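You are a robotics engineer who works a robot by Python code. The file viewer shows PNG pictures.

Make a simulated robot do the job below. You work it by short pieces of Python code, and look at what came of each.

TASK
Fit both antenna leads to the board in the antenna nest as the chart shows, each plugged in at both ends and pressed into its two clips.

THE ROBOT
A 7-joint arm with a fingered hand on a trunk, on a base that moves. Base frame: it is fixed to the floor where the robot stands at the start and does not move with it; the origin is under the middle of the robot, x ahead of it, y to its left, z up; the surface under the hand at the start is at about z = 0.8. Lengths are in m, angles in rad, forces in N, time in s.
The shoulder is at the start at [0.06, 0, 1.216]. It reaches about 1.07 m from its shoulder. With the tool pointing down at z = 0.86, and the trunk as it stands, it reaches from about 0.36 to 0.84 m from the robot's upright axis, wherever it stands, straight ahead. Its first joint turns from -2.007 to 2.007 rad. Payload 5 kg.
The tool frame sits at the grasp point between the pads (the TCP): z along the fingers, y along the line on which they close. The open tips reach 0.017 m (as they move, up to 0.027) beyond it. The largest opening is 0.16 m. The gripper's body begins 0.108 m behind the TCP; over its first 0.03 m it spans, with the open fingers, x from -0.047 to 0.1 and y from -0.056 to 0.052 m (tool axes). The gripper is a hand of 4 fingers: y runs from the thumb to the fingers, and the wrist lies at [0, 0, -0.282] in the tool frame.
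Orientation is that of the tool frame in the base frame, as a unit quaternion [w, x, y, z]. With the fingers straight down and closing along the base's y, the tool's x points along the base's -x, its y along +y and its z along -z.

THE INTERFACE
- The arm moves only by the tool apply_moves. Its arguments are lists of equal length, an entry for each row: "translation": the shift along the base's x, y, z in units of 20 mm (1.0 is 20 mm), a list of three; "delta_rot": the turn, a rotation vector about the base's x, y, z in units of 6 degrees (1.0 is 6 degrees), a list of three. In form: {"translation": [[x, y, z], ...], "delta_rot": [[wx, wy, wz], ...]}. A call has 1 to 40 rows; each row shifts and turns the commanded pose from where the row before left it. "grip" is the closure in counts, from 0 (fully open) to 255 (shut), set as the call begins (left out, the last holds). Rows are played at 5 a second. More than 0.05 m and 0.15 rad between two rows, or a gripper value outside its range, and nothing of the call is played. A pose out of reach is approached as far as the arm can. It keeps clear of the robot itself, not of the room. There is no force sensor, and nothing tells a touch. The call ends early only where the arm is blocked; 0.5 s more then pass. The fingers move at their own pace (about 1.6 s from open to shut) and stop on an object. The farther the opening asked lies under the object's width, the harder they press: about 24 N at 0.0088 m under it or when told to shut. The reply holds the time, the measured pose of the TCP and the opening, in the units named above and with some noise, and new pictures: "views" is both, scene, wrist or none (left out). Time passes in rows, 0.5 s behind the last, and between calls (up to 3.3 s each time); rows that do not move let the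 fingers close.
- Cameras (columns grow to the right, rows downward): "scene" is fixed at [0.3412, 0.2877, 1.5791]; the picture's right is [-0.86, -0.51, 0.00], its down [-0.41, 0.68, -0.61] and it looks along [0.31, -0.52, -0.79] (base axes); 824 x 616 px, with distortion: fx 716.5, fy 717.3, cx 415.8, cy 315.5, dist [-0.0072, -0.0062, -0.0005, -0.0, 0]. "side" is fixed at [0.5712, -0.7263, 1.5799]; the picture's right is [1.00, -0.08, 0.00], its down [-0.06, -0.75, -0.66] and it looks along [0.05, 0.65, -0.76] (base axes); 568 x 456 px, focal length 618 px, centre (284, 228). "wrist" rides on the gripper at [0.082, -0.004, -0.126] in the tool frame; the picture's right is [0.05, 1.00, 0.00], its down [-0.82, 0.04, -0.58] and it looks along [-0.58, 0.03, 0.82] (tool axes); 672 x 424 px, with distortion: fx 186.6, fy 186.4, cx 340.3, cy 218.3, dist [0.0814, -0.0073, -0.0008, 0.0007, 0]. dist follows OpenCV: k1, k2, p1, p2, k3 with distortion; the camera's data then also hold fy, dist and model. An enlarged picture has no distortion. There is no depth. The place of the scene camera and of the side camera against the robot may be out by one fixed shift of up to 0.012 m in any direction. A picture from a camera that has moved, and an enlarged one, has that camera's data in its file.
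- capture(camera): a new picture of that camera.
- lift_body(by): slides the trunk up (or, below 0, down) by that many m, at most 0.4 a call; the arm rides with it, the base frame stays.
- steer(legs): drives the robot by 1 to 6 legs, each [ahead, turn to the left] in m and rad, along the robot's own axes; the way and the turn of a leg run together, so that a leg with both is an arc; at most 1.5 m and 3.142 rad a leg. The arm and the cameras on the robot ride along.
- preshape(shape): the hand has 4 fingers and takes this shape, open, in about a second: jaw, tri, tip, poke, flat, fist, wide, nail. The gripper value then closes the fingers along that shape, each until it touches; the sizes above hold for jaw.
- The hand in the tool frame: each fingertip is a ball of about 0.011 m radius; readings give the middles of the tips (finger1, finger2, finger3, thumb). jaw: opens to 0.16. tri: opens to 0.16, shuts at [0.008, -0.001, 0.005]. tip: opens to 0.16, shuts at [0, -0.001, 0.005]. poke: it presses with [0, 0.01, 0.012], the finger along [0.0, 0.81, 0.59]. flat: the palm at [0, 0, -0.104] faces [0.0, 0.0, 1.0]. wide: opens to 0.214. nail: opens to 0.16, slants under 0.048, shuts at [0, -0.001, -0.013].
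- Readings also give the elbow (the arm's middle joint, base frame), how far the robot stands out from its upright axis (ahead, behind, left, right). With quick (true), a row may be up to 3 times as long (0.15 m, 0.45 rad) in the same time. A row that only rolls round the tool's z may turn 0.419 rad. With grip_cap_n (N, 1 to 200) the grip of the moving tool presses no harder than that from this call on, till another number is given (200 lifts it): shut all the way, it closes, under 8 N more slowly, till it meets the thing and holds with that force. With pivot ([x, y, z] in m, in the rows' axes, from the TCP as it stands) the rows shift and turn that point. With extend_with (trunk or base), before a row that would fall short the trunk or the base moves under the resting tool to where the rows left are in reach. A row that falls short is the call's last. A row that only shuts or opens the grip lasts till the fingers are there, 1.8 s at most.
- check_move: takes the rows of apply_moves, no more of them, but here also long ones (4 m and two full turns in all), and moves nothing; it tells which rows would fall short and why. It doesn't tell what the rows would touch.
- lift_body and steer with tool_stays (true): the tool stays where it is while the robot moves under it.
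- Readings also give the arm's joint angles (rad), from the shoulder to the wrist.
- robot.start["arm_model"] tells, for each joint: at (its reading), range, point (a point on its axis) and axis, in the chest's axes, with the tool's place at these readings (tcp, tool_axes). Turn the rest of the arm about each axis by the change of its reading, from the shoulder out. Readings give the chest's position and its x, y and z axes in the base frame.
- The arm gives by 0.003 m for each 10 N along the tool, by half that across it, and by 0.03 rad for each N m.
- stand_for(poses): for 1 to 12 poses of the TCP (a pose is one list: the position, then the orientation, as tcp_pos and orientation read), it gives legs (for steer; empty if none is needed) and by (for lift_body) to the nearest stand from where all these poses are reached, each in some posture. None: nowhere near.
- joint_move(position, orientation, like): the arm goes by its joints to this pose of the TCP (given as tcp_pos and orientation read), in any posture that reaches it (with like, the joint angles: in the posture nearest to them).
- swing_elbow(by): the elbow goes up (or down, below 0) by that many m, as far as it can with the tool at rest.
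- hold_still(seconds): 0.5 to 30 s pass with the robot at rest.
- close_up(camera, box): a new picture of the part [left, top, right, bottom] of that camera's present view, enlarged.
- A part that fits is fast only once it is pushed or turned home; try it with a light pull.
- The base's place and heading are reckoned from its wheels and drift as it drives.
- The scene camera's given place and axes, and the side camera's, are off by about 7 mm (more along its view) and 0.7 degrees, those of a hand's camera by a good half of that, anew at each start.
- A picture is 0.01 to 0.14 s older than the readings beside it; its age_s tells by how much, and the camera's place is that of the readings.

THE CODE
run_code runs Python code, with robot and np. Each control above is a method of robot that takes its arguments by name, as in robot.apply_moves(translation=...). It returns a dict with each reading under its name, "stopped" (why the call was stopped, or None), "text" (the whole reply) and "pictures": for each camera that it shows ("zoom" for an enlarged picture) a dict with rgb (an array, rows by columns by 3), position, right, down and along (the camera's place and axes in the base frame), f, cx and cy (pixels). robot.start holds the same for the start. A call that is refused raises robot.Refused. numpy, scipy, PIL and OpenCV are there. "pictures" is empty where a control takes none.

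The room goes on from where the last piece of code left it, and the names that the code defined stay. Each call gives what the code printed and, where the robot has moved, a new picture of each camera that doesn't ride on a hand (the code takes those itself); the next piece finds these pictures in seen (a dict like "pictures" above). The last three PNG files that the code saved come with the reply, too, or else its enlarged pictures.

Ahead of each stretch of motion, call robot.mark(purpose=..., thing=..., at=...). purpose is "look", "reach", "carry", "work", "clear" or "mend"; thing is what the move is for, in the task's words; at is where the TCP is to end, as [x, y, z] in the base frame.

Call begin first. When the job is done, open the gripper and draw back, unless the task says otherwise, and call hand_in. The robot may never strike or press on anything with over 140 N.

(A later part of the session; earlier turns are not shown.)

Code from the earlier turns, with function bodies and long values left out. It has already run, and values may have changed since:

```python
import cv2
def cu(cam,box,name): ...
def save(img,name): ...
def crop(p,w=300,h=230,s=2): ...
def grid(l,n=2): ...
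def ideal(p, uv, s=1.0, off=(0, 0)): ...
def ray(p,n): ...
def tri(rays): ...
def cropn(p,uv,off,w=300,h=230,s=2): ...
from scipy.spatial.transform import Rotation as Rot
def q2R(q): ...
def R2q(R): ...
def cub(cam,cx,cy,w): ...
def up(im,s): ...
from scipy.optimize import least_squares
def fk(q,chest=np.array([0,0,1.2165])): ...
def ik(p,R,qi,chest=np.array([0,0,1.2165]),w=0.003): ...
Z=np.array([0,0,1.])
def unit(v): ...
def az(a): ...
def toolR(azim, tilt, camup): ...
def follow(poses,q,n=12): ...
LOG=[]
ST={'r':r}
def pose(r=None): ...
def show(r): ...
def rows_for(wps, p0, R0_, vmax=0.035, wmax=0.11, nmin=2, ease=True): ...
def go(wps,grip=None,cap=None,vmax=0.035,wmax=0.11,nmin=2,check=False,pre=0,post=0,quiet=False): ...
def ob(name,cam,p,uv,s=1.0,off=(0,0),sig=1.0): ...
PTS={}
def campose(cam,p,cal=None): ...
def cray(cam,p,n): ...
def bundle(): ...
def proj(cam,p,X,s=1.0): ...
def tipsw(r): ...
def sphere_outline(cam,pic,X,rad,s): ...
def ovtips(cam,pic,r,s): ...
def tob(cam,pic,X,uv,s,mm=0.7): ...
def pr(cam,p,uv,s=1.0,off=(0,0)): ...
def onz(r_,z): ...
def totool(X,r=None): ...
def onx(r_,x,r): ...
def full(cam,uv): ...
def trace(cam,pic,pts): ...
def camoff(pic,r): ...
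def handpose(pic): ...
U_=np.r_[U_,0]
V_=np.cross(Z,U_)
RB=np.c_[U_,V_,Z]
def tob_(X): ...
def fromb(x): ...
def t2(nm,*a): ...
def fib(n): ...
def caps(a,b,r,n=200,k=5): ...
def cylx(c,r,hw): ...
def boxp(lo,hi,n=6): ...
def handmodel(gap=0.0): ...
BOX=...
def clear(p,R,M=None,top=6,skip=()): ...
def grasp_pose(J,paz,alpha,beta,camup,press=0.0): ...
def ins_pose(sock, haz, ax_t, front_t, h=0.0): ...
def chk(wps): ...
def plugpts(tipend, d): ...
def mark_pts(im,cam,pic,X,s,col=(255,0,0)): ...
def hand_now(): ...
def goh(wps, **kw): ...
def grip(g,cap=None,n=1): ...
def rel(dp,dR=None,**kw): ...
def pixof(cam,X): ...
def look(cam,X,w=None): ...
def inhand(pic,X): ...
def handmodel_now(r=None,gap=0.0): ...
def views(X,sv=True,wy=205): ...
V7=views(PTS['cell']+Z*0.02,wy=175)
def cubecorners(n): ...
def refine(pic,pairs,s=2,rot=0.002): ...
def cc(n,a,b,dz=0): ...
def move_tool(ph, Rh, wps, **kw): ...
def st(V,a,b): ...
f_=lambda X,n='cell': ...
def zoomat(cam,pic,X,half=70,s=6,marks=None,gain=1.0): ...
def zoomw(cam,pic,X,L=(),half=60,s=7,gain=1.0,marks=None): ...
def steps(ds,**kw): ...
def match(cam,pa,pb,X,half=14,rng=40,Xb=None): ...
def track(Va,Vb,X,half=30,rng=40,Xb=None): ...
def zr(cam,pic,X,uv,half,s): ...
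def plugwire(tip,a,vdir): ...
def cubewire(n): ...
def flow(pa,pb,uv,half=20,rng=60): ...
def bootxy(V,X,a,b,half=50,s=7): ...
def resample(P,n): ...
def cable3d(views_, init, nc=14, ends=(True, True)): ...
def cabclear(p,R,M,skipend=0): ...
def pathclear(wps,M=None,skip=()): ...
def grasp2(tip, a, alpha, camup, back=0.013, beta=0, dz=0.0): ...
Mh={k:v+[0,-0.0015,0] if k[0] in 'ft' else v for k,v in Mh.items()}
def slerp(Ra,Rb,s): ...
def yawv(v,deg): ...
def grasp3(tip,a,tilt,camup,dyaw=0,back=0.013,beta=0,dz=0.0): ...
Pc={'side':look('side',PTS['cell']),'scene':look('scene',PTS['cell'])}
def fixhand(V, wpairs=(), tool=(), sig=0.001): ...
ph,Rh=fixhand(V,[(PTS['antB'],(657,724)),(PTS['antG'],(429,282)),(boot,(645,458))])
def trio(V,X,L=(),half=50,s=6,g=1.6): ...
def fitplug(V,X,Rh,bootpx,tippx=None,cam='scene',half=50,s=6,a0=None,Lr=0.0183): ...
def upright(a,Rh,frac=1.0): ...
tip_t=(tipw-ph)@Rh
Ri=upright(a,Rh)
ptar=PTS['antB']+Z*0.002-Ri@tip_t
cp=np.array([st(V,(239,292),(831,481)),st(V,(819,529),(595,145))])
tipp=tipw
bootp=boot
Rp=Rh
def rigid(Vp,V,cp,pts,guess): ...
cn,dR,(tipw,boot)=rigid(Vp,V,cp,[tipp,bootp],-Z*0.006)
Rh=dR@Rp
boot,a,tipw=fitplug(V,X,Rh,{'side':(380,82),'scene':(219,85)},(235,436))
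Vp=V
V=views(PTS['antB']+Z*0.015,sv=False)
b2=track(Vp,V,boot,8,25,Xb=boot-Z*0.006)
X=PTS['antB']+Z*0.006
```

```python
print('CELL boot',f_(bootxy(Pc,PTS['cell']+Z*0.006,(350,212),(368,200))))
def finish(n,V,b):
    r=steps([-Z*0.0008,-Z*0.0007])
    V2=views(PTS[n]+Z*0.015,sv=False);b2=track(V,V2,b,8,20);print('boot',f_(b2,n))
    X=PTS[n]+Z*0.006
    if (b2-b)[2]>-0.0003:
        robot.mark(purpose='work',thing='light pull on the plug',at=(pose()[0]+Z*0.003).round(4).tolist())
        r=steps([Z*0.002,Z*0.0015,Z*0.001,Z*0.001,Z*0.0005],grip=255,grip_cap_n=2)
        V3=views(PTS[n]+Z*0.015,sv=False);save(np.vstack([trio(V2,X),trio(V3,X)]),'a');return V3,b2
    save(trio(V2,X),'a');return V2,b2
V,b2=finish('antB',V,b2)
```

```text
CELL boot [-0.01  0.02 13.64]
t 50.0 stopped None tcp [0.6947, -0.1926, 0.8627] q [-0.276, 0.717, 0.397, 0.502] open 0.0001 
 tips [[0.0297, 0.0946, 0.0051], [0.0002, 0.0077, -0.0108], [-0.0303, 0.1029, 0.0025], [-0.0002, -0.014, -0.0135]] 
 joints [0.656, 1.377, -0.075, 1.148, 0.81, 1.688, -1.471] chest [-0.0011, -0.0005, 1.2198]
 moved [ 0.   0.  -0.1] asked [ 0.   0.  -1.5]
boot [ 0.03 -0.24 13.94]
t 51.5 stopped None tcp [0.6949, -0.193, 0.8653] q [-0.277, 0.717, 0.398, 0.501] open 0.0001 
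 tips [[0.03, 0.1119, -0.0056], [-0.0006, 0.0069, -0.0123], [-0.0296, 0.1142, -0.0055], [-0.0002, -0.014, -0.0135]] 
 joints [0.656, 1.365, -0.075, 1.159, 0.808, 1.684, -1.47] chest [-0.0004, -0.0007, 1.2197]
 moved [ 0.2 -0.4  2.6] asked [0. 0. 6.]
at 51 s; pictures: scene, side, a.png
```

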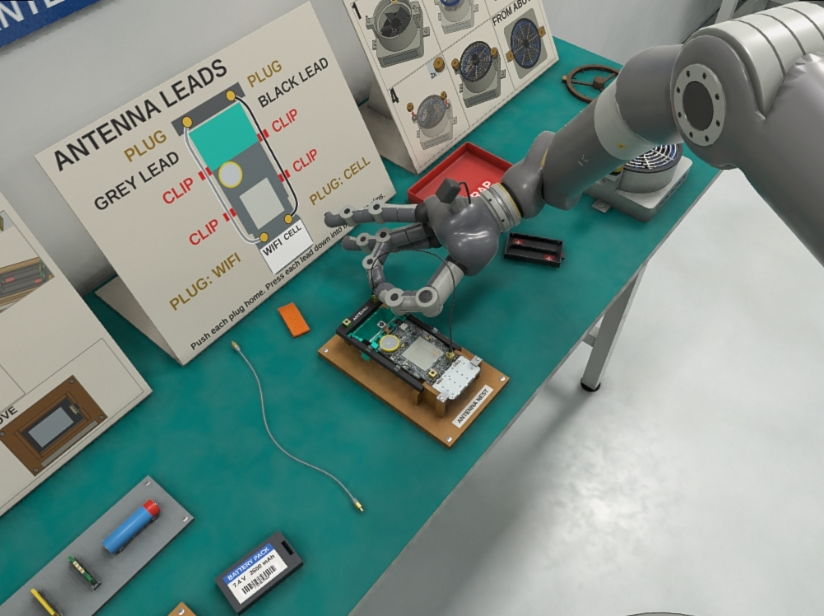

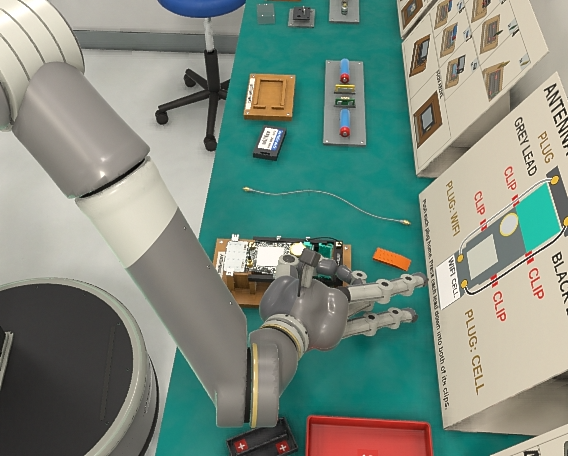

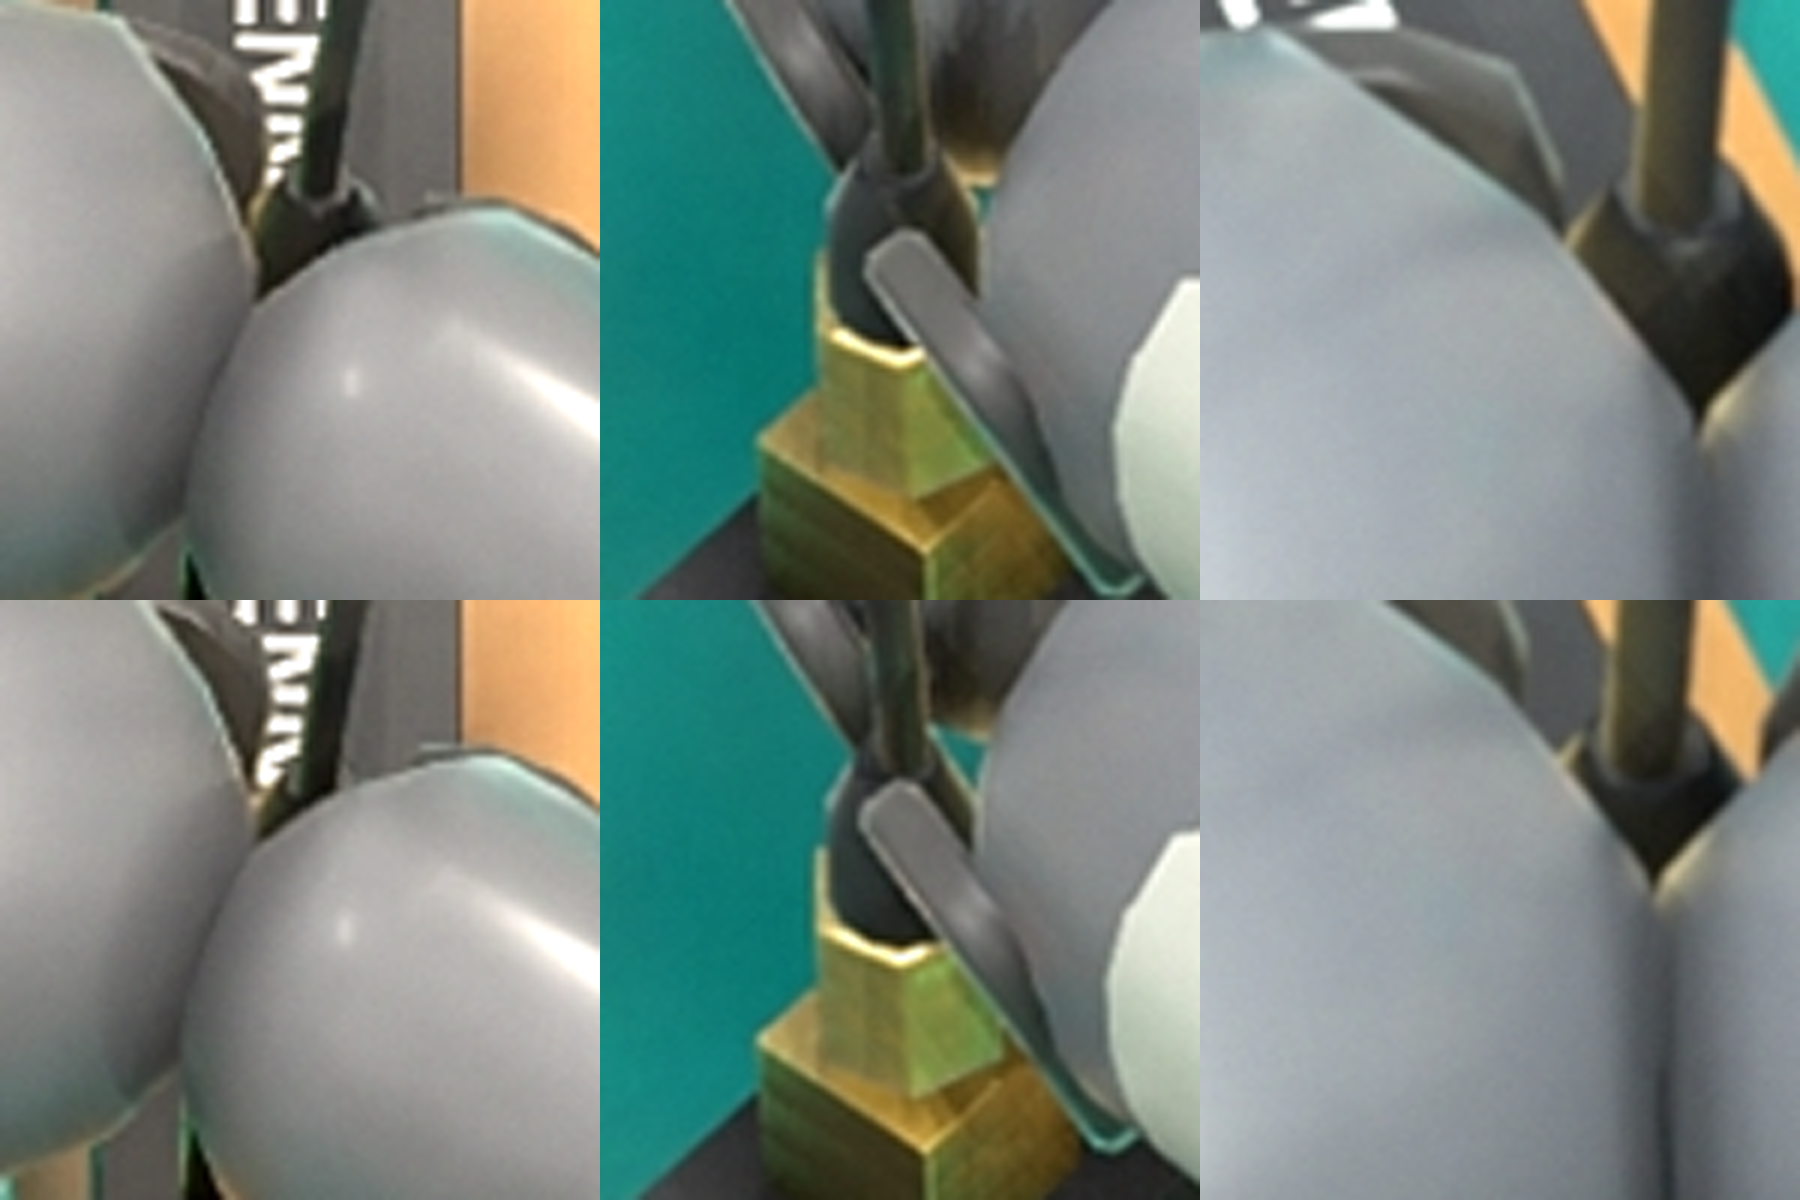

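```python
F={'side':cub('side',295,255,130),'scene':cub('scene',412,300,170)}
save(up(F['side']['rgb'],2),'b');save(up(F['scene']['rgb'],1.5),'c')
F['wrist']=cub('wrist',250,130,380);save(up(F['wrist']['rgb'],2),'a')
```

```text
at 51 s; pictures: b.png, c.png, a.png
```

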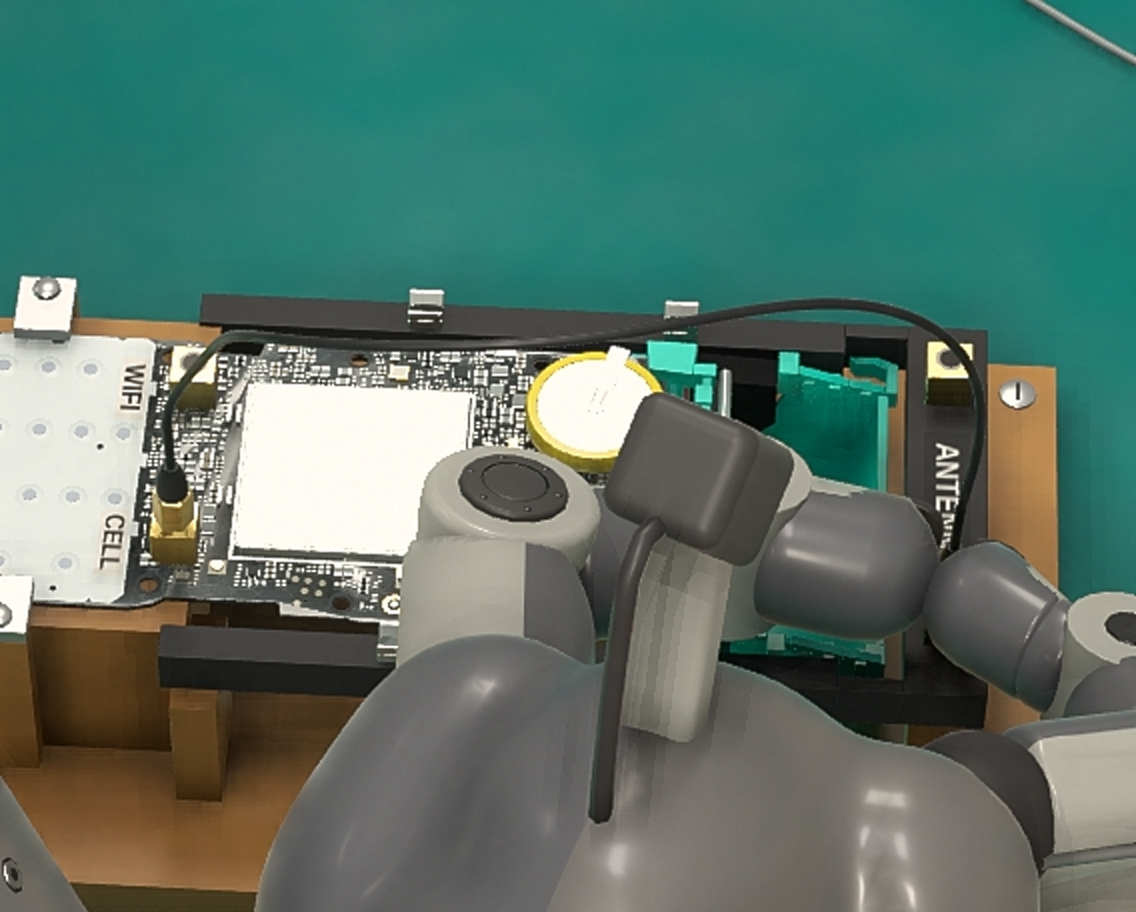

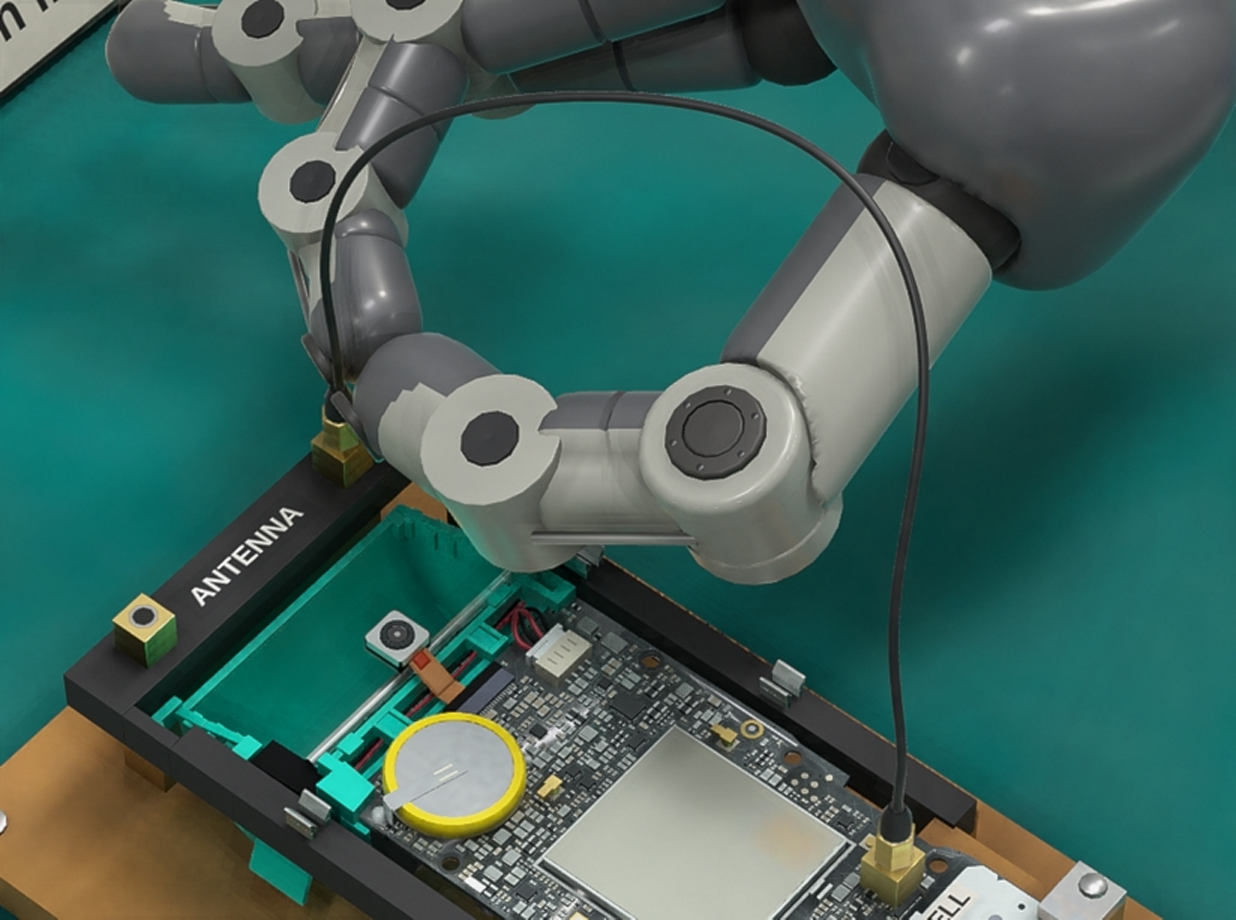

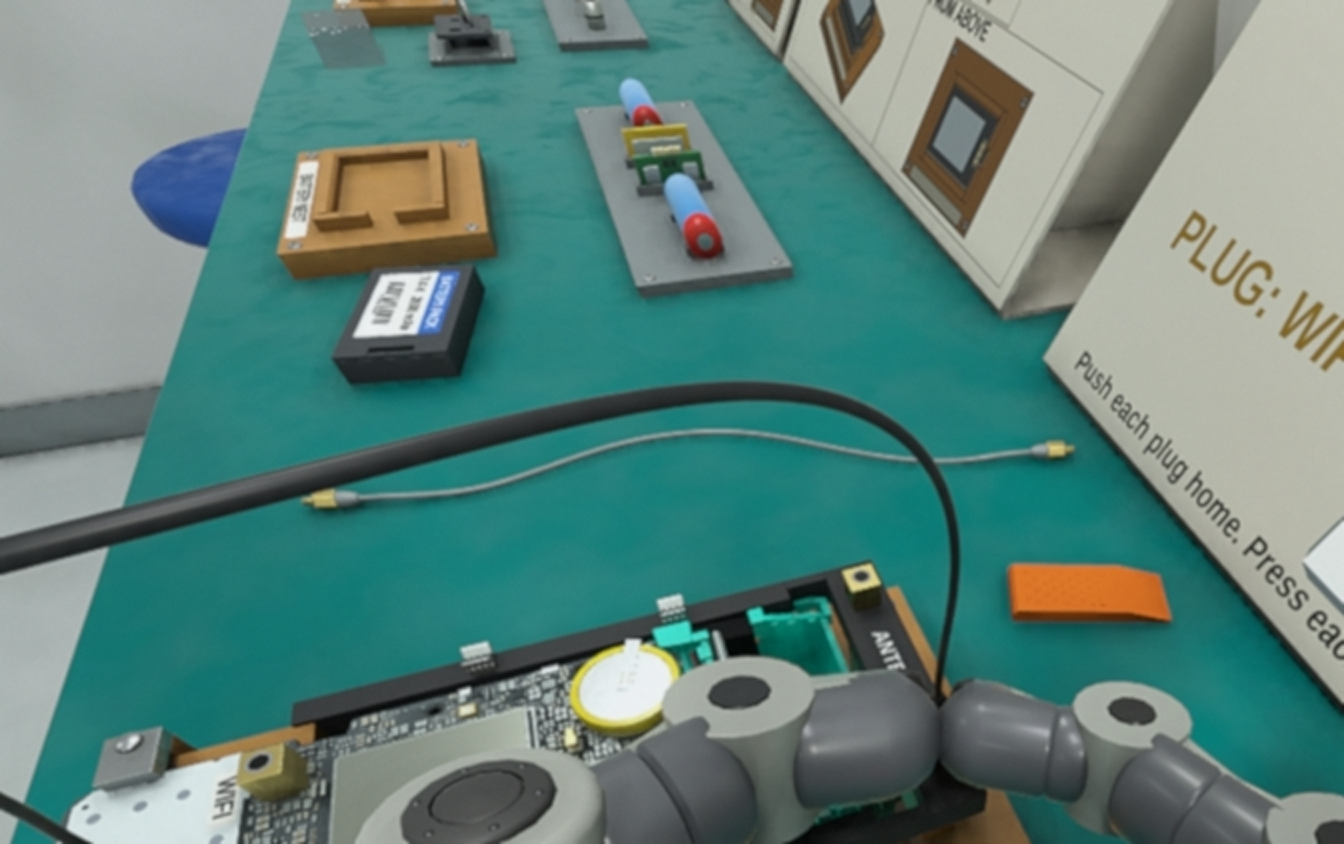

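```python
ps=[(169,465),(168,420),(180,385),(205,355),(240,335),(300,337),(380,342),(460,343),(540,341),(620,333),(700,319),(780,306),(840,303),(900,312),(945,337),(973,380),(980,430),(972,490),(958,550)]
pc=[(898,808),(901,750),(894,680),(898,590),(912,500),(923,400),(916,300),(885,225),(830,163),(750,119),(660,100),(570,97),(480,104),(410,128),(360,165),(333,215),(326,270),(332,330),(338,385)]
def archinit(n1,n2,h=0.095,dv=0.0):
    t=np.linspace(0,np.pi,11);a,b=PTS[n1]+Z*0.0137,PTS[n2]+Z*0.0137
    return [a+(b-a)*(1-np.cos(x))/2+Z*h*np.sin(x)**0.8+V_*dv*np.sin(x) for x in np.clip(t,1e-9,np.pi-1e-9)]
Qb,Lb=cable3d([('side',F['side'],2,ps),('scene',F['scene'],1.5,pc)],archinit('cell','antB',0.085,-0.02))
print((tob_(Qb[::5])*1000).round(0))
c=V7['tips']['rgb'][55:135,200:310];save(up(cv2.convertScaleAbs(c,alpha=1.3),12),'a')
print(V7['tips']['f'],np.linalg.norm(PTS['clipB2']-V7['tips']['position']))
```

```text
cable length 0.2710 rms 0.34
[[-131.  -17.  869.]
 [-131.  -17.  883.]
 [-128.  -19.  896.]
 [-123.  -23.  908.]
 [-120.  -30.  919.]
 [-116.  -37.  930.]
 [-111.  -45.  940.]
 [-103.  -52.  948.]
 [ -92.  -57.  953.]
 [ -78.  -59.  956.]
 [ -65.  -58.  957.]
 [ -52.  -54.  955.]
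 [ -40.  -48.  953.]
 [ -28.  -42.  949.]
 [ -18.  -37.  943.]
 [  -9.  -32.  934.]
 [  -3.  -29.  922.]
 [   1.  -27.  910.]
 [   2.  -27.  896.]
 [   1.  -27.  883.]
 [  -0.  -26.  869.]]
1127.5 0.18173448233205233
at 51 s; pictures: a.png
```

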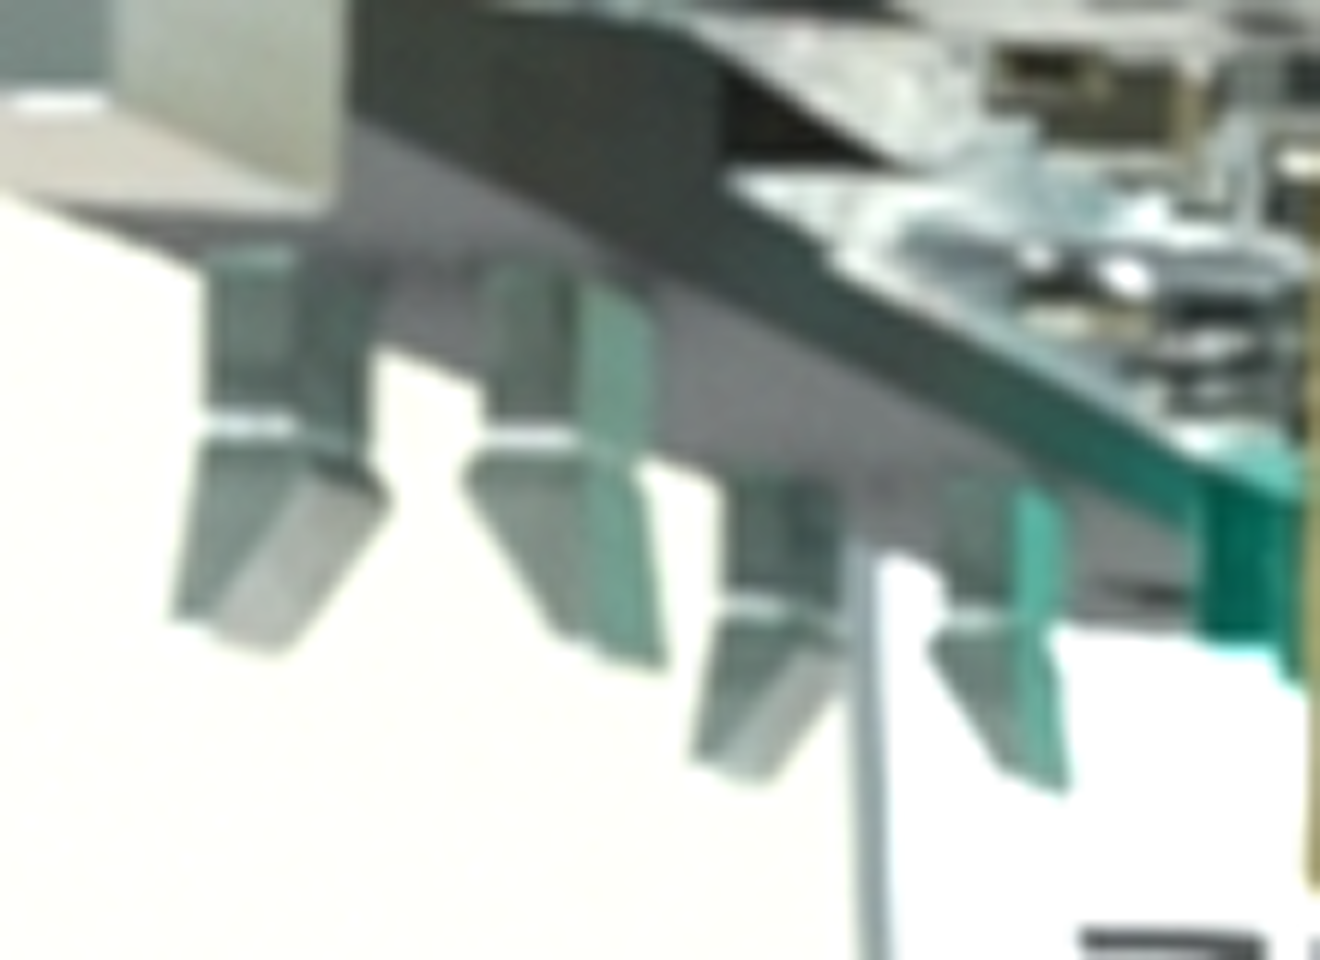

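```python
CABLES=[Qb]
def plugbox(n): c=tob_(PTS[n]);BOX['plug_'+n]=([c[0]-.0035,c[1]-.0035,.85],[c[0]+.0035,c[1]+.0035,.869])
plugbox('cell');plugbox('antB')
AZU=np.degrees(np.arctan2(U_[1],U_[0]))
def pressR(side,roll,pitch=0,yaw=0):
    # side -1: black rail (fingers toward -v), +1: grey rail; roll lifts the thumb
    R=toolR(AZU+yaw+(0 if side<0 else 180),0,True)
    return R@Rot.from_rotvec([np.radians(roll),0,0]).as_matrix()@Rot.from_rotvec([0,np.radians(pitch),0]).as_matrix()
NAIL=np.array([0,0.0185,0.0])
Rp=pressR(-1,8);print('y',Rp[:,1]@RB,'x',Rp[:,0]@RB)
def at_nail(b,R): return fromb(np.array(b)/1000)-R@NAIL
M18=handmodel(0.018)
print('final',clear(at_nail([-102.7,-36.4,848.5],Rp),Rp,M18,top=8))
p,R=pose();Rt=pressR(-1,0)
wps=[(p+az(238)*0.015+Z*0.003,R),(fromb([-0.022,-0.078,0.878]),slerp(R,Rt,0.08)),(fromb([-0.055,-0.115,0.925]),slerp(R,Rt,0.4)),(fromb([-0.085,-0.095,0.98]),slerp(R,Rt,0.8)),(at_nail([-97,-55,975],Rt),Rt),(at_nail([-97,-55,966],Rt),Rt)]
pathclear(wps,M18);c=go(wps,check=True,vmax=0.03)
```

```text
y [-0.     -0.9903 -0.1392] x [ 1. -0.  0.]
final [(0.8, 'ftip', 'clipB2'), (1.2, 'fnail', 'clipB2'), (3.9, 'tnail', 'can'), (5.0, 'ttip', 'can'), (15.2, 'tdip', 'wifi'), (17.3, 'fdip', 'clipB2'), (35.1, 'park1', 'table'), (35.1, 'park3', 'table')]
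path [6.9, 13.6, 25.6, 36.5, 43.3, 48.7, 52.0, 50.0, 50.7, 54.3, 60.5, 68.1, 76.3, 85.1, 95.1, 106.5, 117.0, 121.7, 126.6, 123.7, 118.6, 113.6, 110.3, 100.7] (6.9, 'tdip', 'clipB1', array([ 0.687, -0.205,  0.868]))
cable [16.9, 29.1, 32.7, 34.8, 27.9, 22.3, 19.2, 19.6, 17.2, 16.1, 16.0, 12.5, 12.1, 14.6, 16.7, 19.9, 23.2, 27.0, 31.2, 27.9, 25.2, 24.5, 21.8, 14.2]
18 rows: every row is in reach
fingertips at the last pose, as now bent (base frame): [[0.609, -0.304, 0.971], [0.594, -0.196, 0.978], [0.55, -0.298, 0.972], [0.597, -0.175, 0.979]]
at 51 s; pictures: scene, side
```

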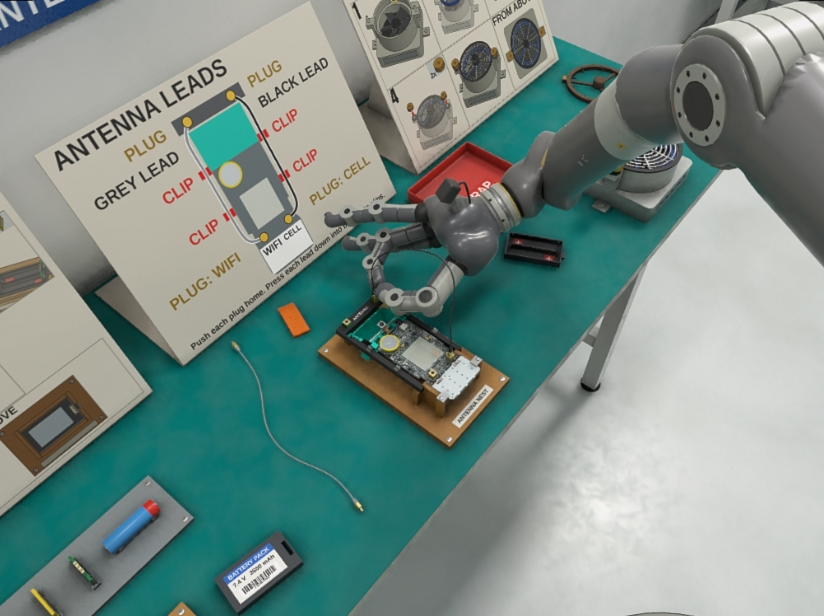

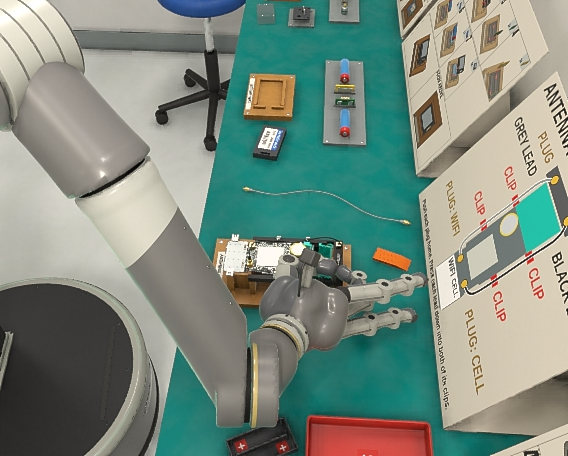

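```python
robot.mark(purpose='clear',thing='black lead plug in its antenna socket',at=wps[1][0].round(4).tolist())
r=go(wps[:1],grip=226,cap=5,pre=1,vmax=0.008,quiet=True)
robot.mark(purpose='reach',thing='black lead, to press it into the near clip',at=wps[-1][0].round(4).tolist())
r=go(wps[1:],vmax=0.03)
def wide(X=None,wy=190,ww=170,wx=350):
    X=fromb([-0.07,-0.03,0.89]) if X is None else X
    V={'pose':ST['r'],'tips':cub('wrist',wx,wy,ww),'side':look('side',X,140),'scene':look('scene',X,190)}
    save(up(V['tips']['rgb'],2),'a');save(up(V['side']['rgb'],2),'b');save(up(V['scene']['rgb'],1.5),'c');return V
V=wide()
im=up(V['tips']['rgb'],2).copy();mark_pts(im,'wrist',V['tips'],Qb[::4],2);ph,Rh=handpose(V['tips'])
def nailwire(ph,Rh): return ph+np.array([[.007,.0115,0],[.007,.0265,0],[-.007,.0265,0],[-.007,.0115,0],[.007,.0115,0]])@Rh.T
cv2.polylines(im,[proj('wrist',V['tips'],nailwire(ph,Rh),2).round().astype(np.int32)],False,(255,255,0),1);save(im,'a')
```

```text
err mm [-0.7 -0.2 -0.4] deg [-0.06 -0.03  0.08]
t 57.4 stopped None tcp [0.5958, -0.1882, 0.9648] q [0.001, 0.998, -0.068, -0.002] open 0.0178 
 tips [[0.0295, 0.125, -0.015], [-0.0006, 0.019, -0.0109], [-0.03, 0.1243, -0.0141], [-0.001, -0.0224, -0.0143]] 
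 joints [-0.353, 0.922, -0.984, 1.716, 0.555, 1.199, 0.421] chest [-0.0003, -0.0008, 1.2163]
 err mm [ 1.3  0.8 -1.2] deg [-0.1   0.24  0.1 ]
at 57 s; pictures: scene, side, b.png, c.png, a.png
```

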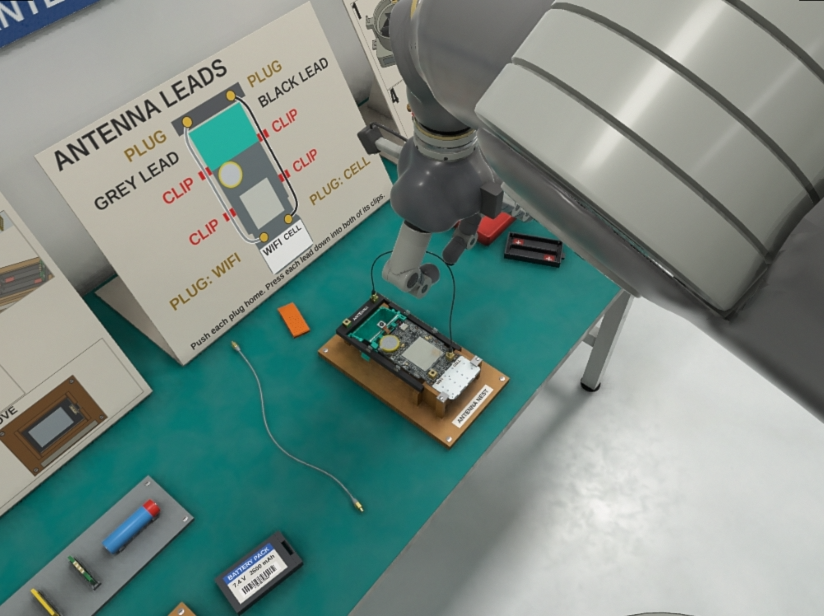

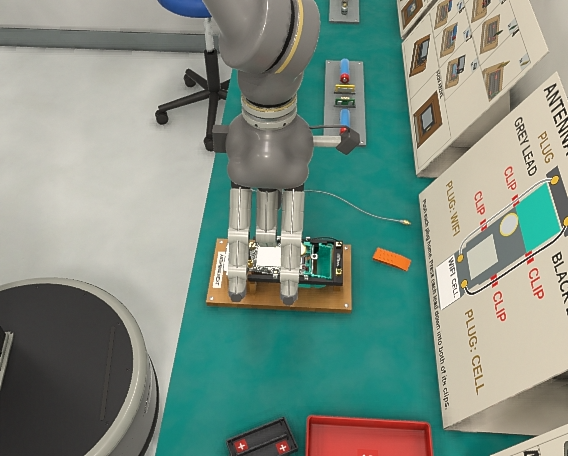

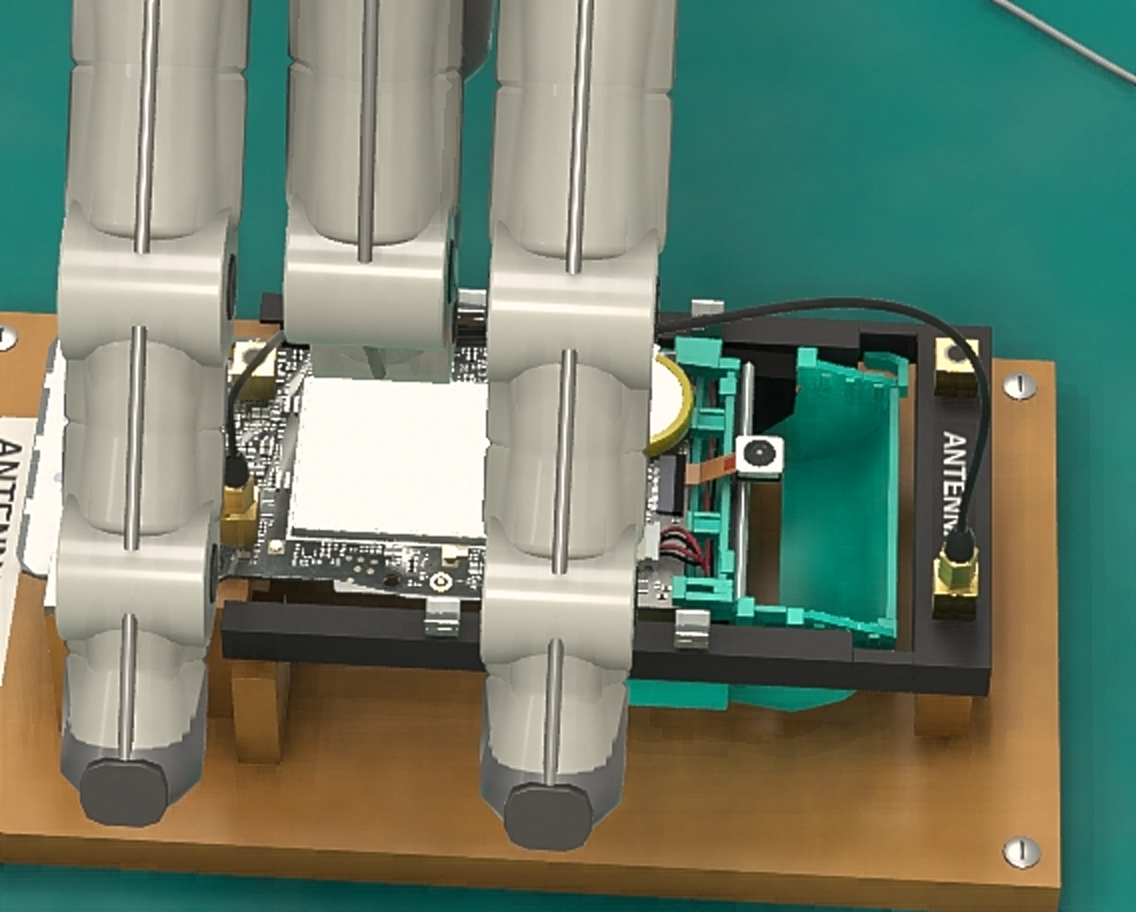

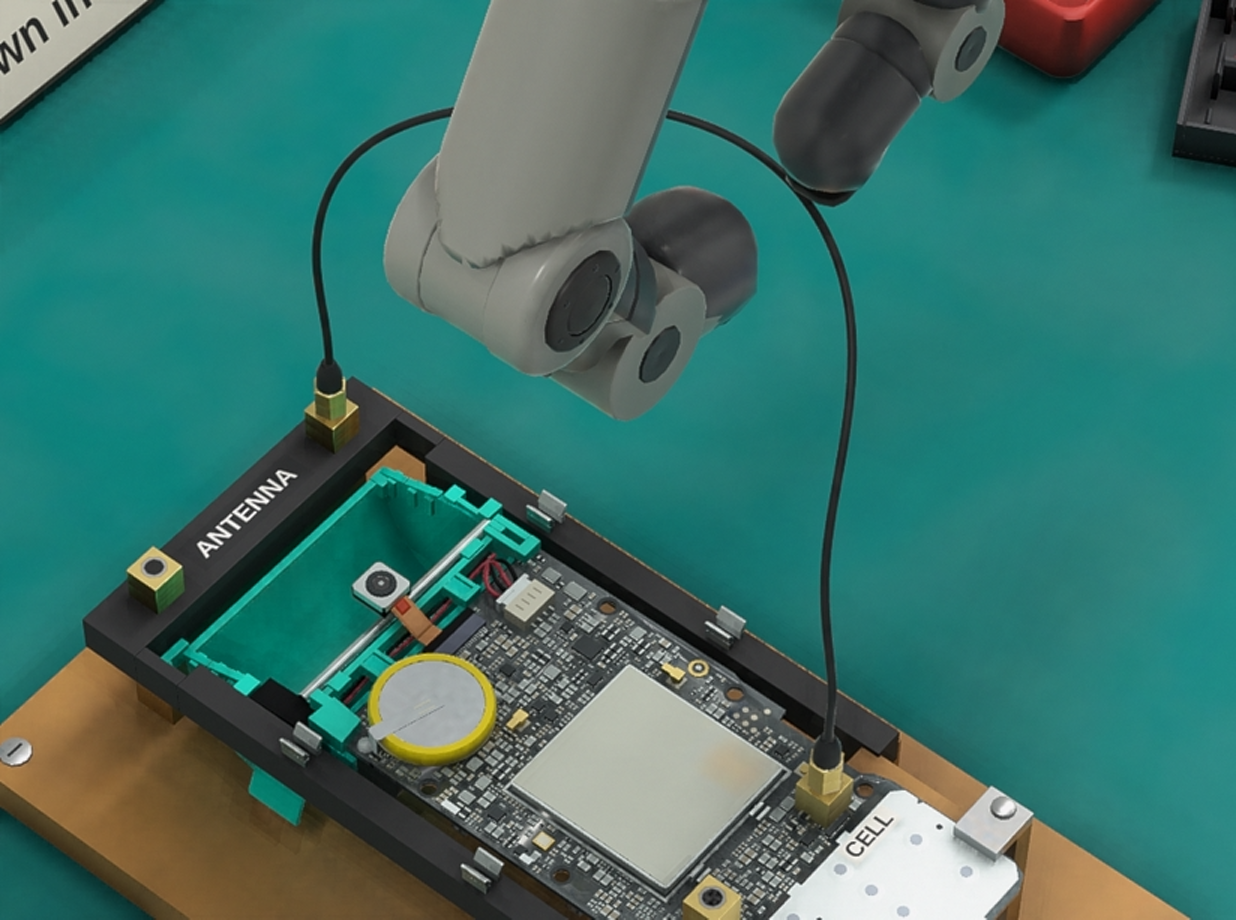

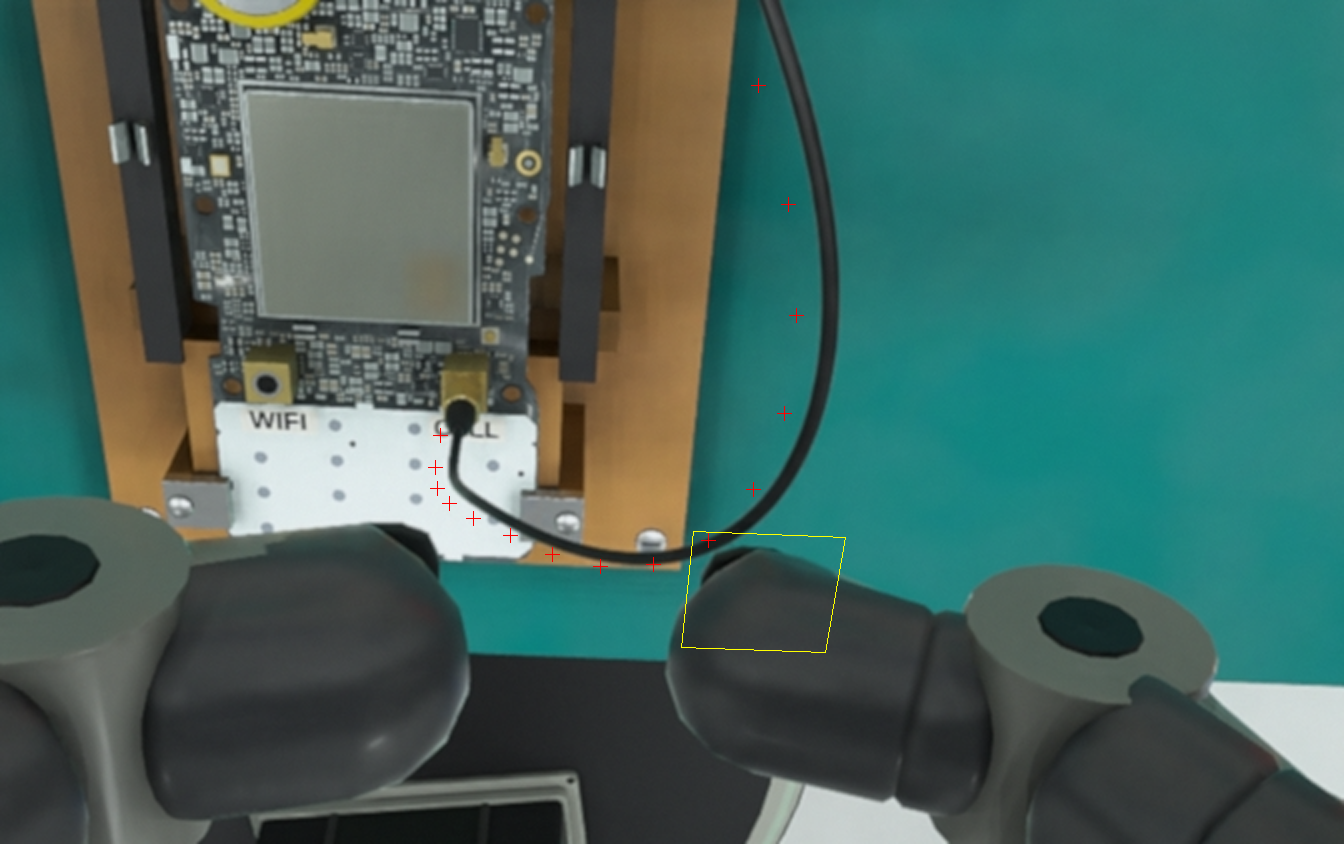

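```python
def CL(n,z=0.8513): X=PTS[n].copy();X[2]=z;return X
def refine(pic,pairs,s=2,rot=0.003,tr=0.003):
    o,R=campose('wrist',pic);X=np.array([a for a,b in pairs]);m=np.array([ideal(pic,b,s) for a,b in pairs])
    def f(x):
        v=(X-o-x[:3])@(R@Rot.from_rotvec(x[3:]).as_matrix())
        return np.r_[((v[:,:2]/v[:,2:]-m)*v[:,2:]/0.0003).ravel(),x[:3]/tr,x[3:]/rot]
    s_=least_squares(f,np.zeros(6),x_scale=0.001);print('refine',(s_.x*1000).round(2),'res',s_.fun[:-6].round(1))
    q=dict(pic);Rn=np.c_[pic['right'],pic['down'],pic['along']]@Rot.from_rotvec(s_.x[3:]).as_matrix()
    q['position']=pic['position']+s_.x[:3];q['right'],q['down'],q['along']=Rn.T;return q
V['fix']=refine(V['tips'],[(PTS['wifi'],(267,384)),(PTS['clampG'],(181,507)),(PTS['clampB'],(567,523)),(PTS['ring'],(528,162)),(CL('clipB2'),(587,165)),(CL('clipG2'),(130,143)),(PTS['dot1'],(352,443)),(PTS['dot2'],(521,473)),(PTS['scrBnear'],(651,540))])
ph,Rh=handpose(V['fix']);print('nail',(tob_(ph+Rh@NAIL)*1000).round(1),'reading',(tob_(pose()[0]+pose()[1]@NAIL)*1000).round(1))
X,e=tri([pr('scene',V['scene'],(969,48),1.5),pr('wrist',V['fix'],(1090,627),2)]);print('cap pair (opposite sides)',e)
print('thumb cap by scene',onx(pr('scene',V['scene'],(660,354),1.5),-0.0133,{'tcp_pos':ph,'orientation':R2q(Rh)}))
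pw=[(460,410),(455,450),(458,485),(490,513),(545,542),(610,555),(680,553),(740,530),(790,470),(820,390),(830,290),(820,180),(795,80),(770,5)]
pc=[(829,738),(830,680),(825,600),(835,500),(850,400),(848,300),(822,220),(780,170),(720,130),(668,116)]
pc2=[(452,113),(400,125),(350,160),(322,210),(317,270),(326,330),(329,362)]
Qb,Lb=cable3d([('wrist',V['fix'],2,pw),('scene',V['scene'],1.5,pc),('scene',V['scene'],1.5,pc2),('side',V['side'],2,[(660,327),(740,313),(830,302),(900,310),(955,340),(985,400),(978,470),(962,530)])],Qb[::10])
print((tob_(Qb[25:65:3])*1000).round(1))
```

```text
refine [-0.46  3.35 -0.02 -0.69 -0.04  0.52] res [-0.1 -0.2 -0.3 -0.5  0.2 -0.6 -0.   0.1 -0.3  0.6 -0.2  0.   0.3  0.2 -0.  -0.3  0.4  0.7]
nail [-97.1 -53.3 966.4] reading [-95.8 -54.  964.8]
cap pair (opposite sides) [0.0027854467244943226, 0.002785446724494351]
thumb cap by scene [-0.0133 -0.0449 -0.0223]
cable length 0.2710 rms 0.36
[[-116.3  -37.2  929.7]
 [-113.1  -42.3  935.2]
 [-109.2  -47.   940.5]
 [-104.4  -51.1  945.7]
 [ -98.6  -54.4  950.3]
 [ -91.7  -56.8  953.8]
 [ -84.   -58.1  956.2]
 [ -76.   -58.5  957.4]
 [ -67.9  -57.9  957.4]
 [ -60.   -56.2  956.6]
 [ -52.4  -53.6  955.4]
 [ -45.2  -50.2  953.9]
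 [ -38.2  -46.5  952. ]
 [ -31.2  -43.   949.8]]
at 57 s; pictures: none, as the robot has not moved
```

```python
Rp=pressR(-1,10)
robot.mark(purpose='work',thing='press the black lead into the near clip',at=at_nail([-102.7,-36.4,848.5],Rp).round(4).tolist())
HP=[ph,Rh]
def cmd(wps,**kw):
    # keeps its own account of the commanded pose in true coordinates
    T,W=rows_for(wps,HP[0],HP[1],kw.pop('vmax',0.01),kw.pop('wmax',0.06))
    r=robot.apply_moves(translation=T,delta_rot=W,**kw);ST['r']=r;LOG.append(r);HP[0],HP[1]=np.array(wps[-1][0]),wps[-1][1];show(r);return r
r=cmd([(at_nail([-97,-56.8,958],Rp),Rp),(at_nail([-98.6,-51,925],Rp),Rp)],vmax=0.007)
V=wide()
```

```text
t 59.8 stopped None tcp [0.5943, -0.1865, 0.9273] q [-0.087, 0.994, -0.068, 0.009] open 0.0178 
 tips [[0.0295, 0.125, -0.015], [-0.0006, 0.019, -0.0109], [-0.03, 0.1243, -0.0141], [-0.001, -0.0224, -0.0143]] 
 joints [-0.18, 0.941, -0.845, 1.695, 0.649, 1.241, 0.269] chest [-0.0003, -0.0008, 1.2163]
at 60 s; pictures: scene, side, a.png, b.png, c.png
```

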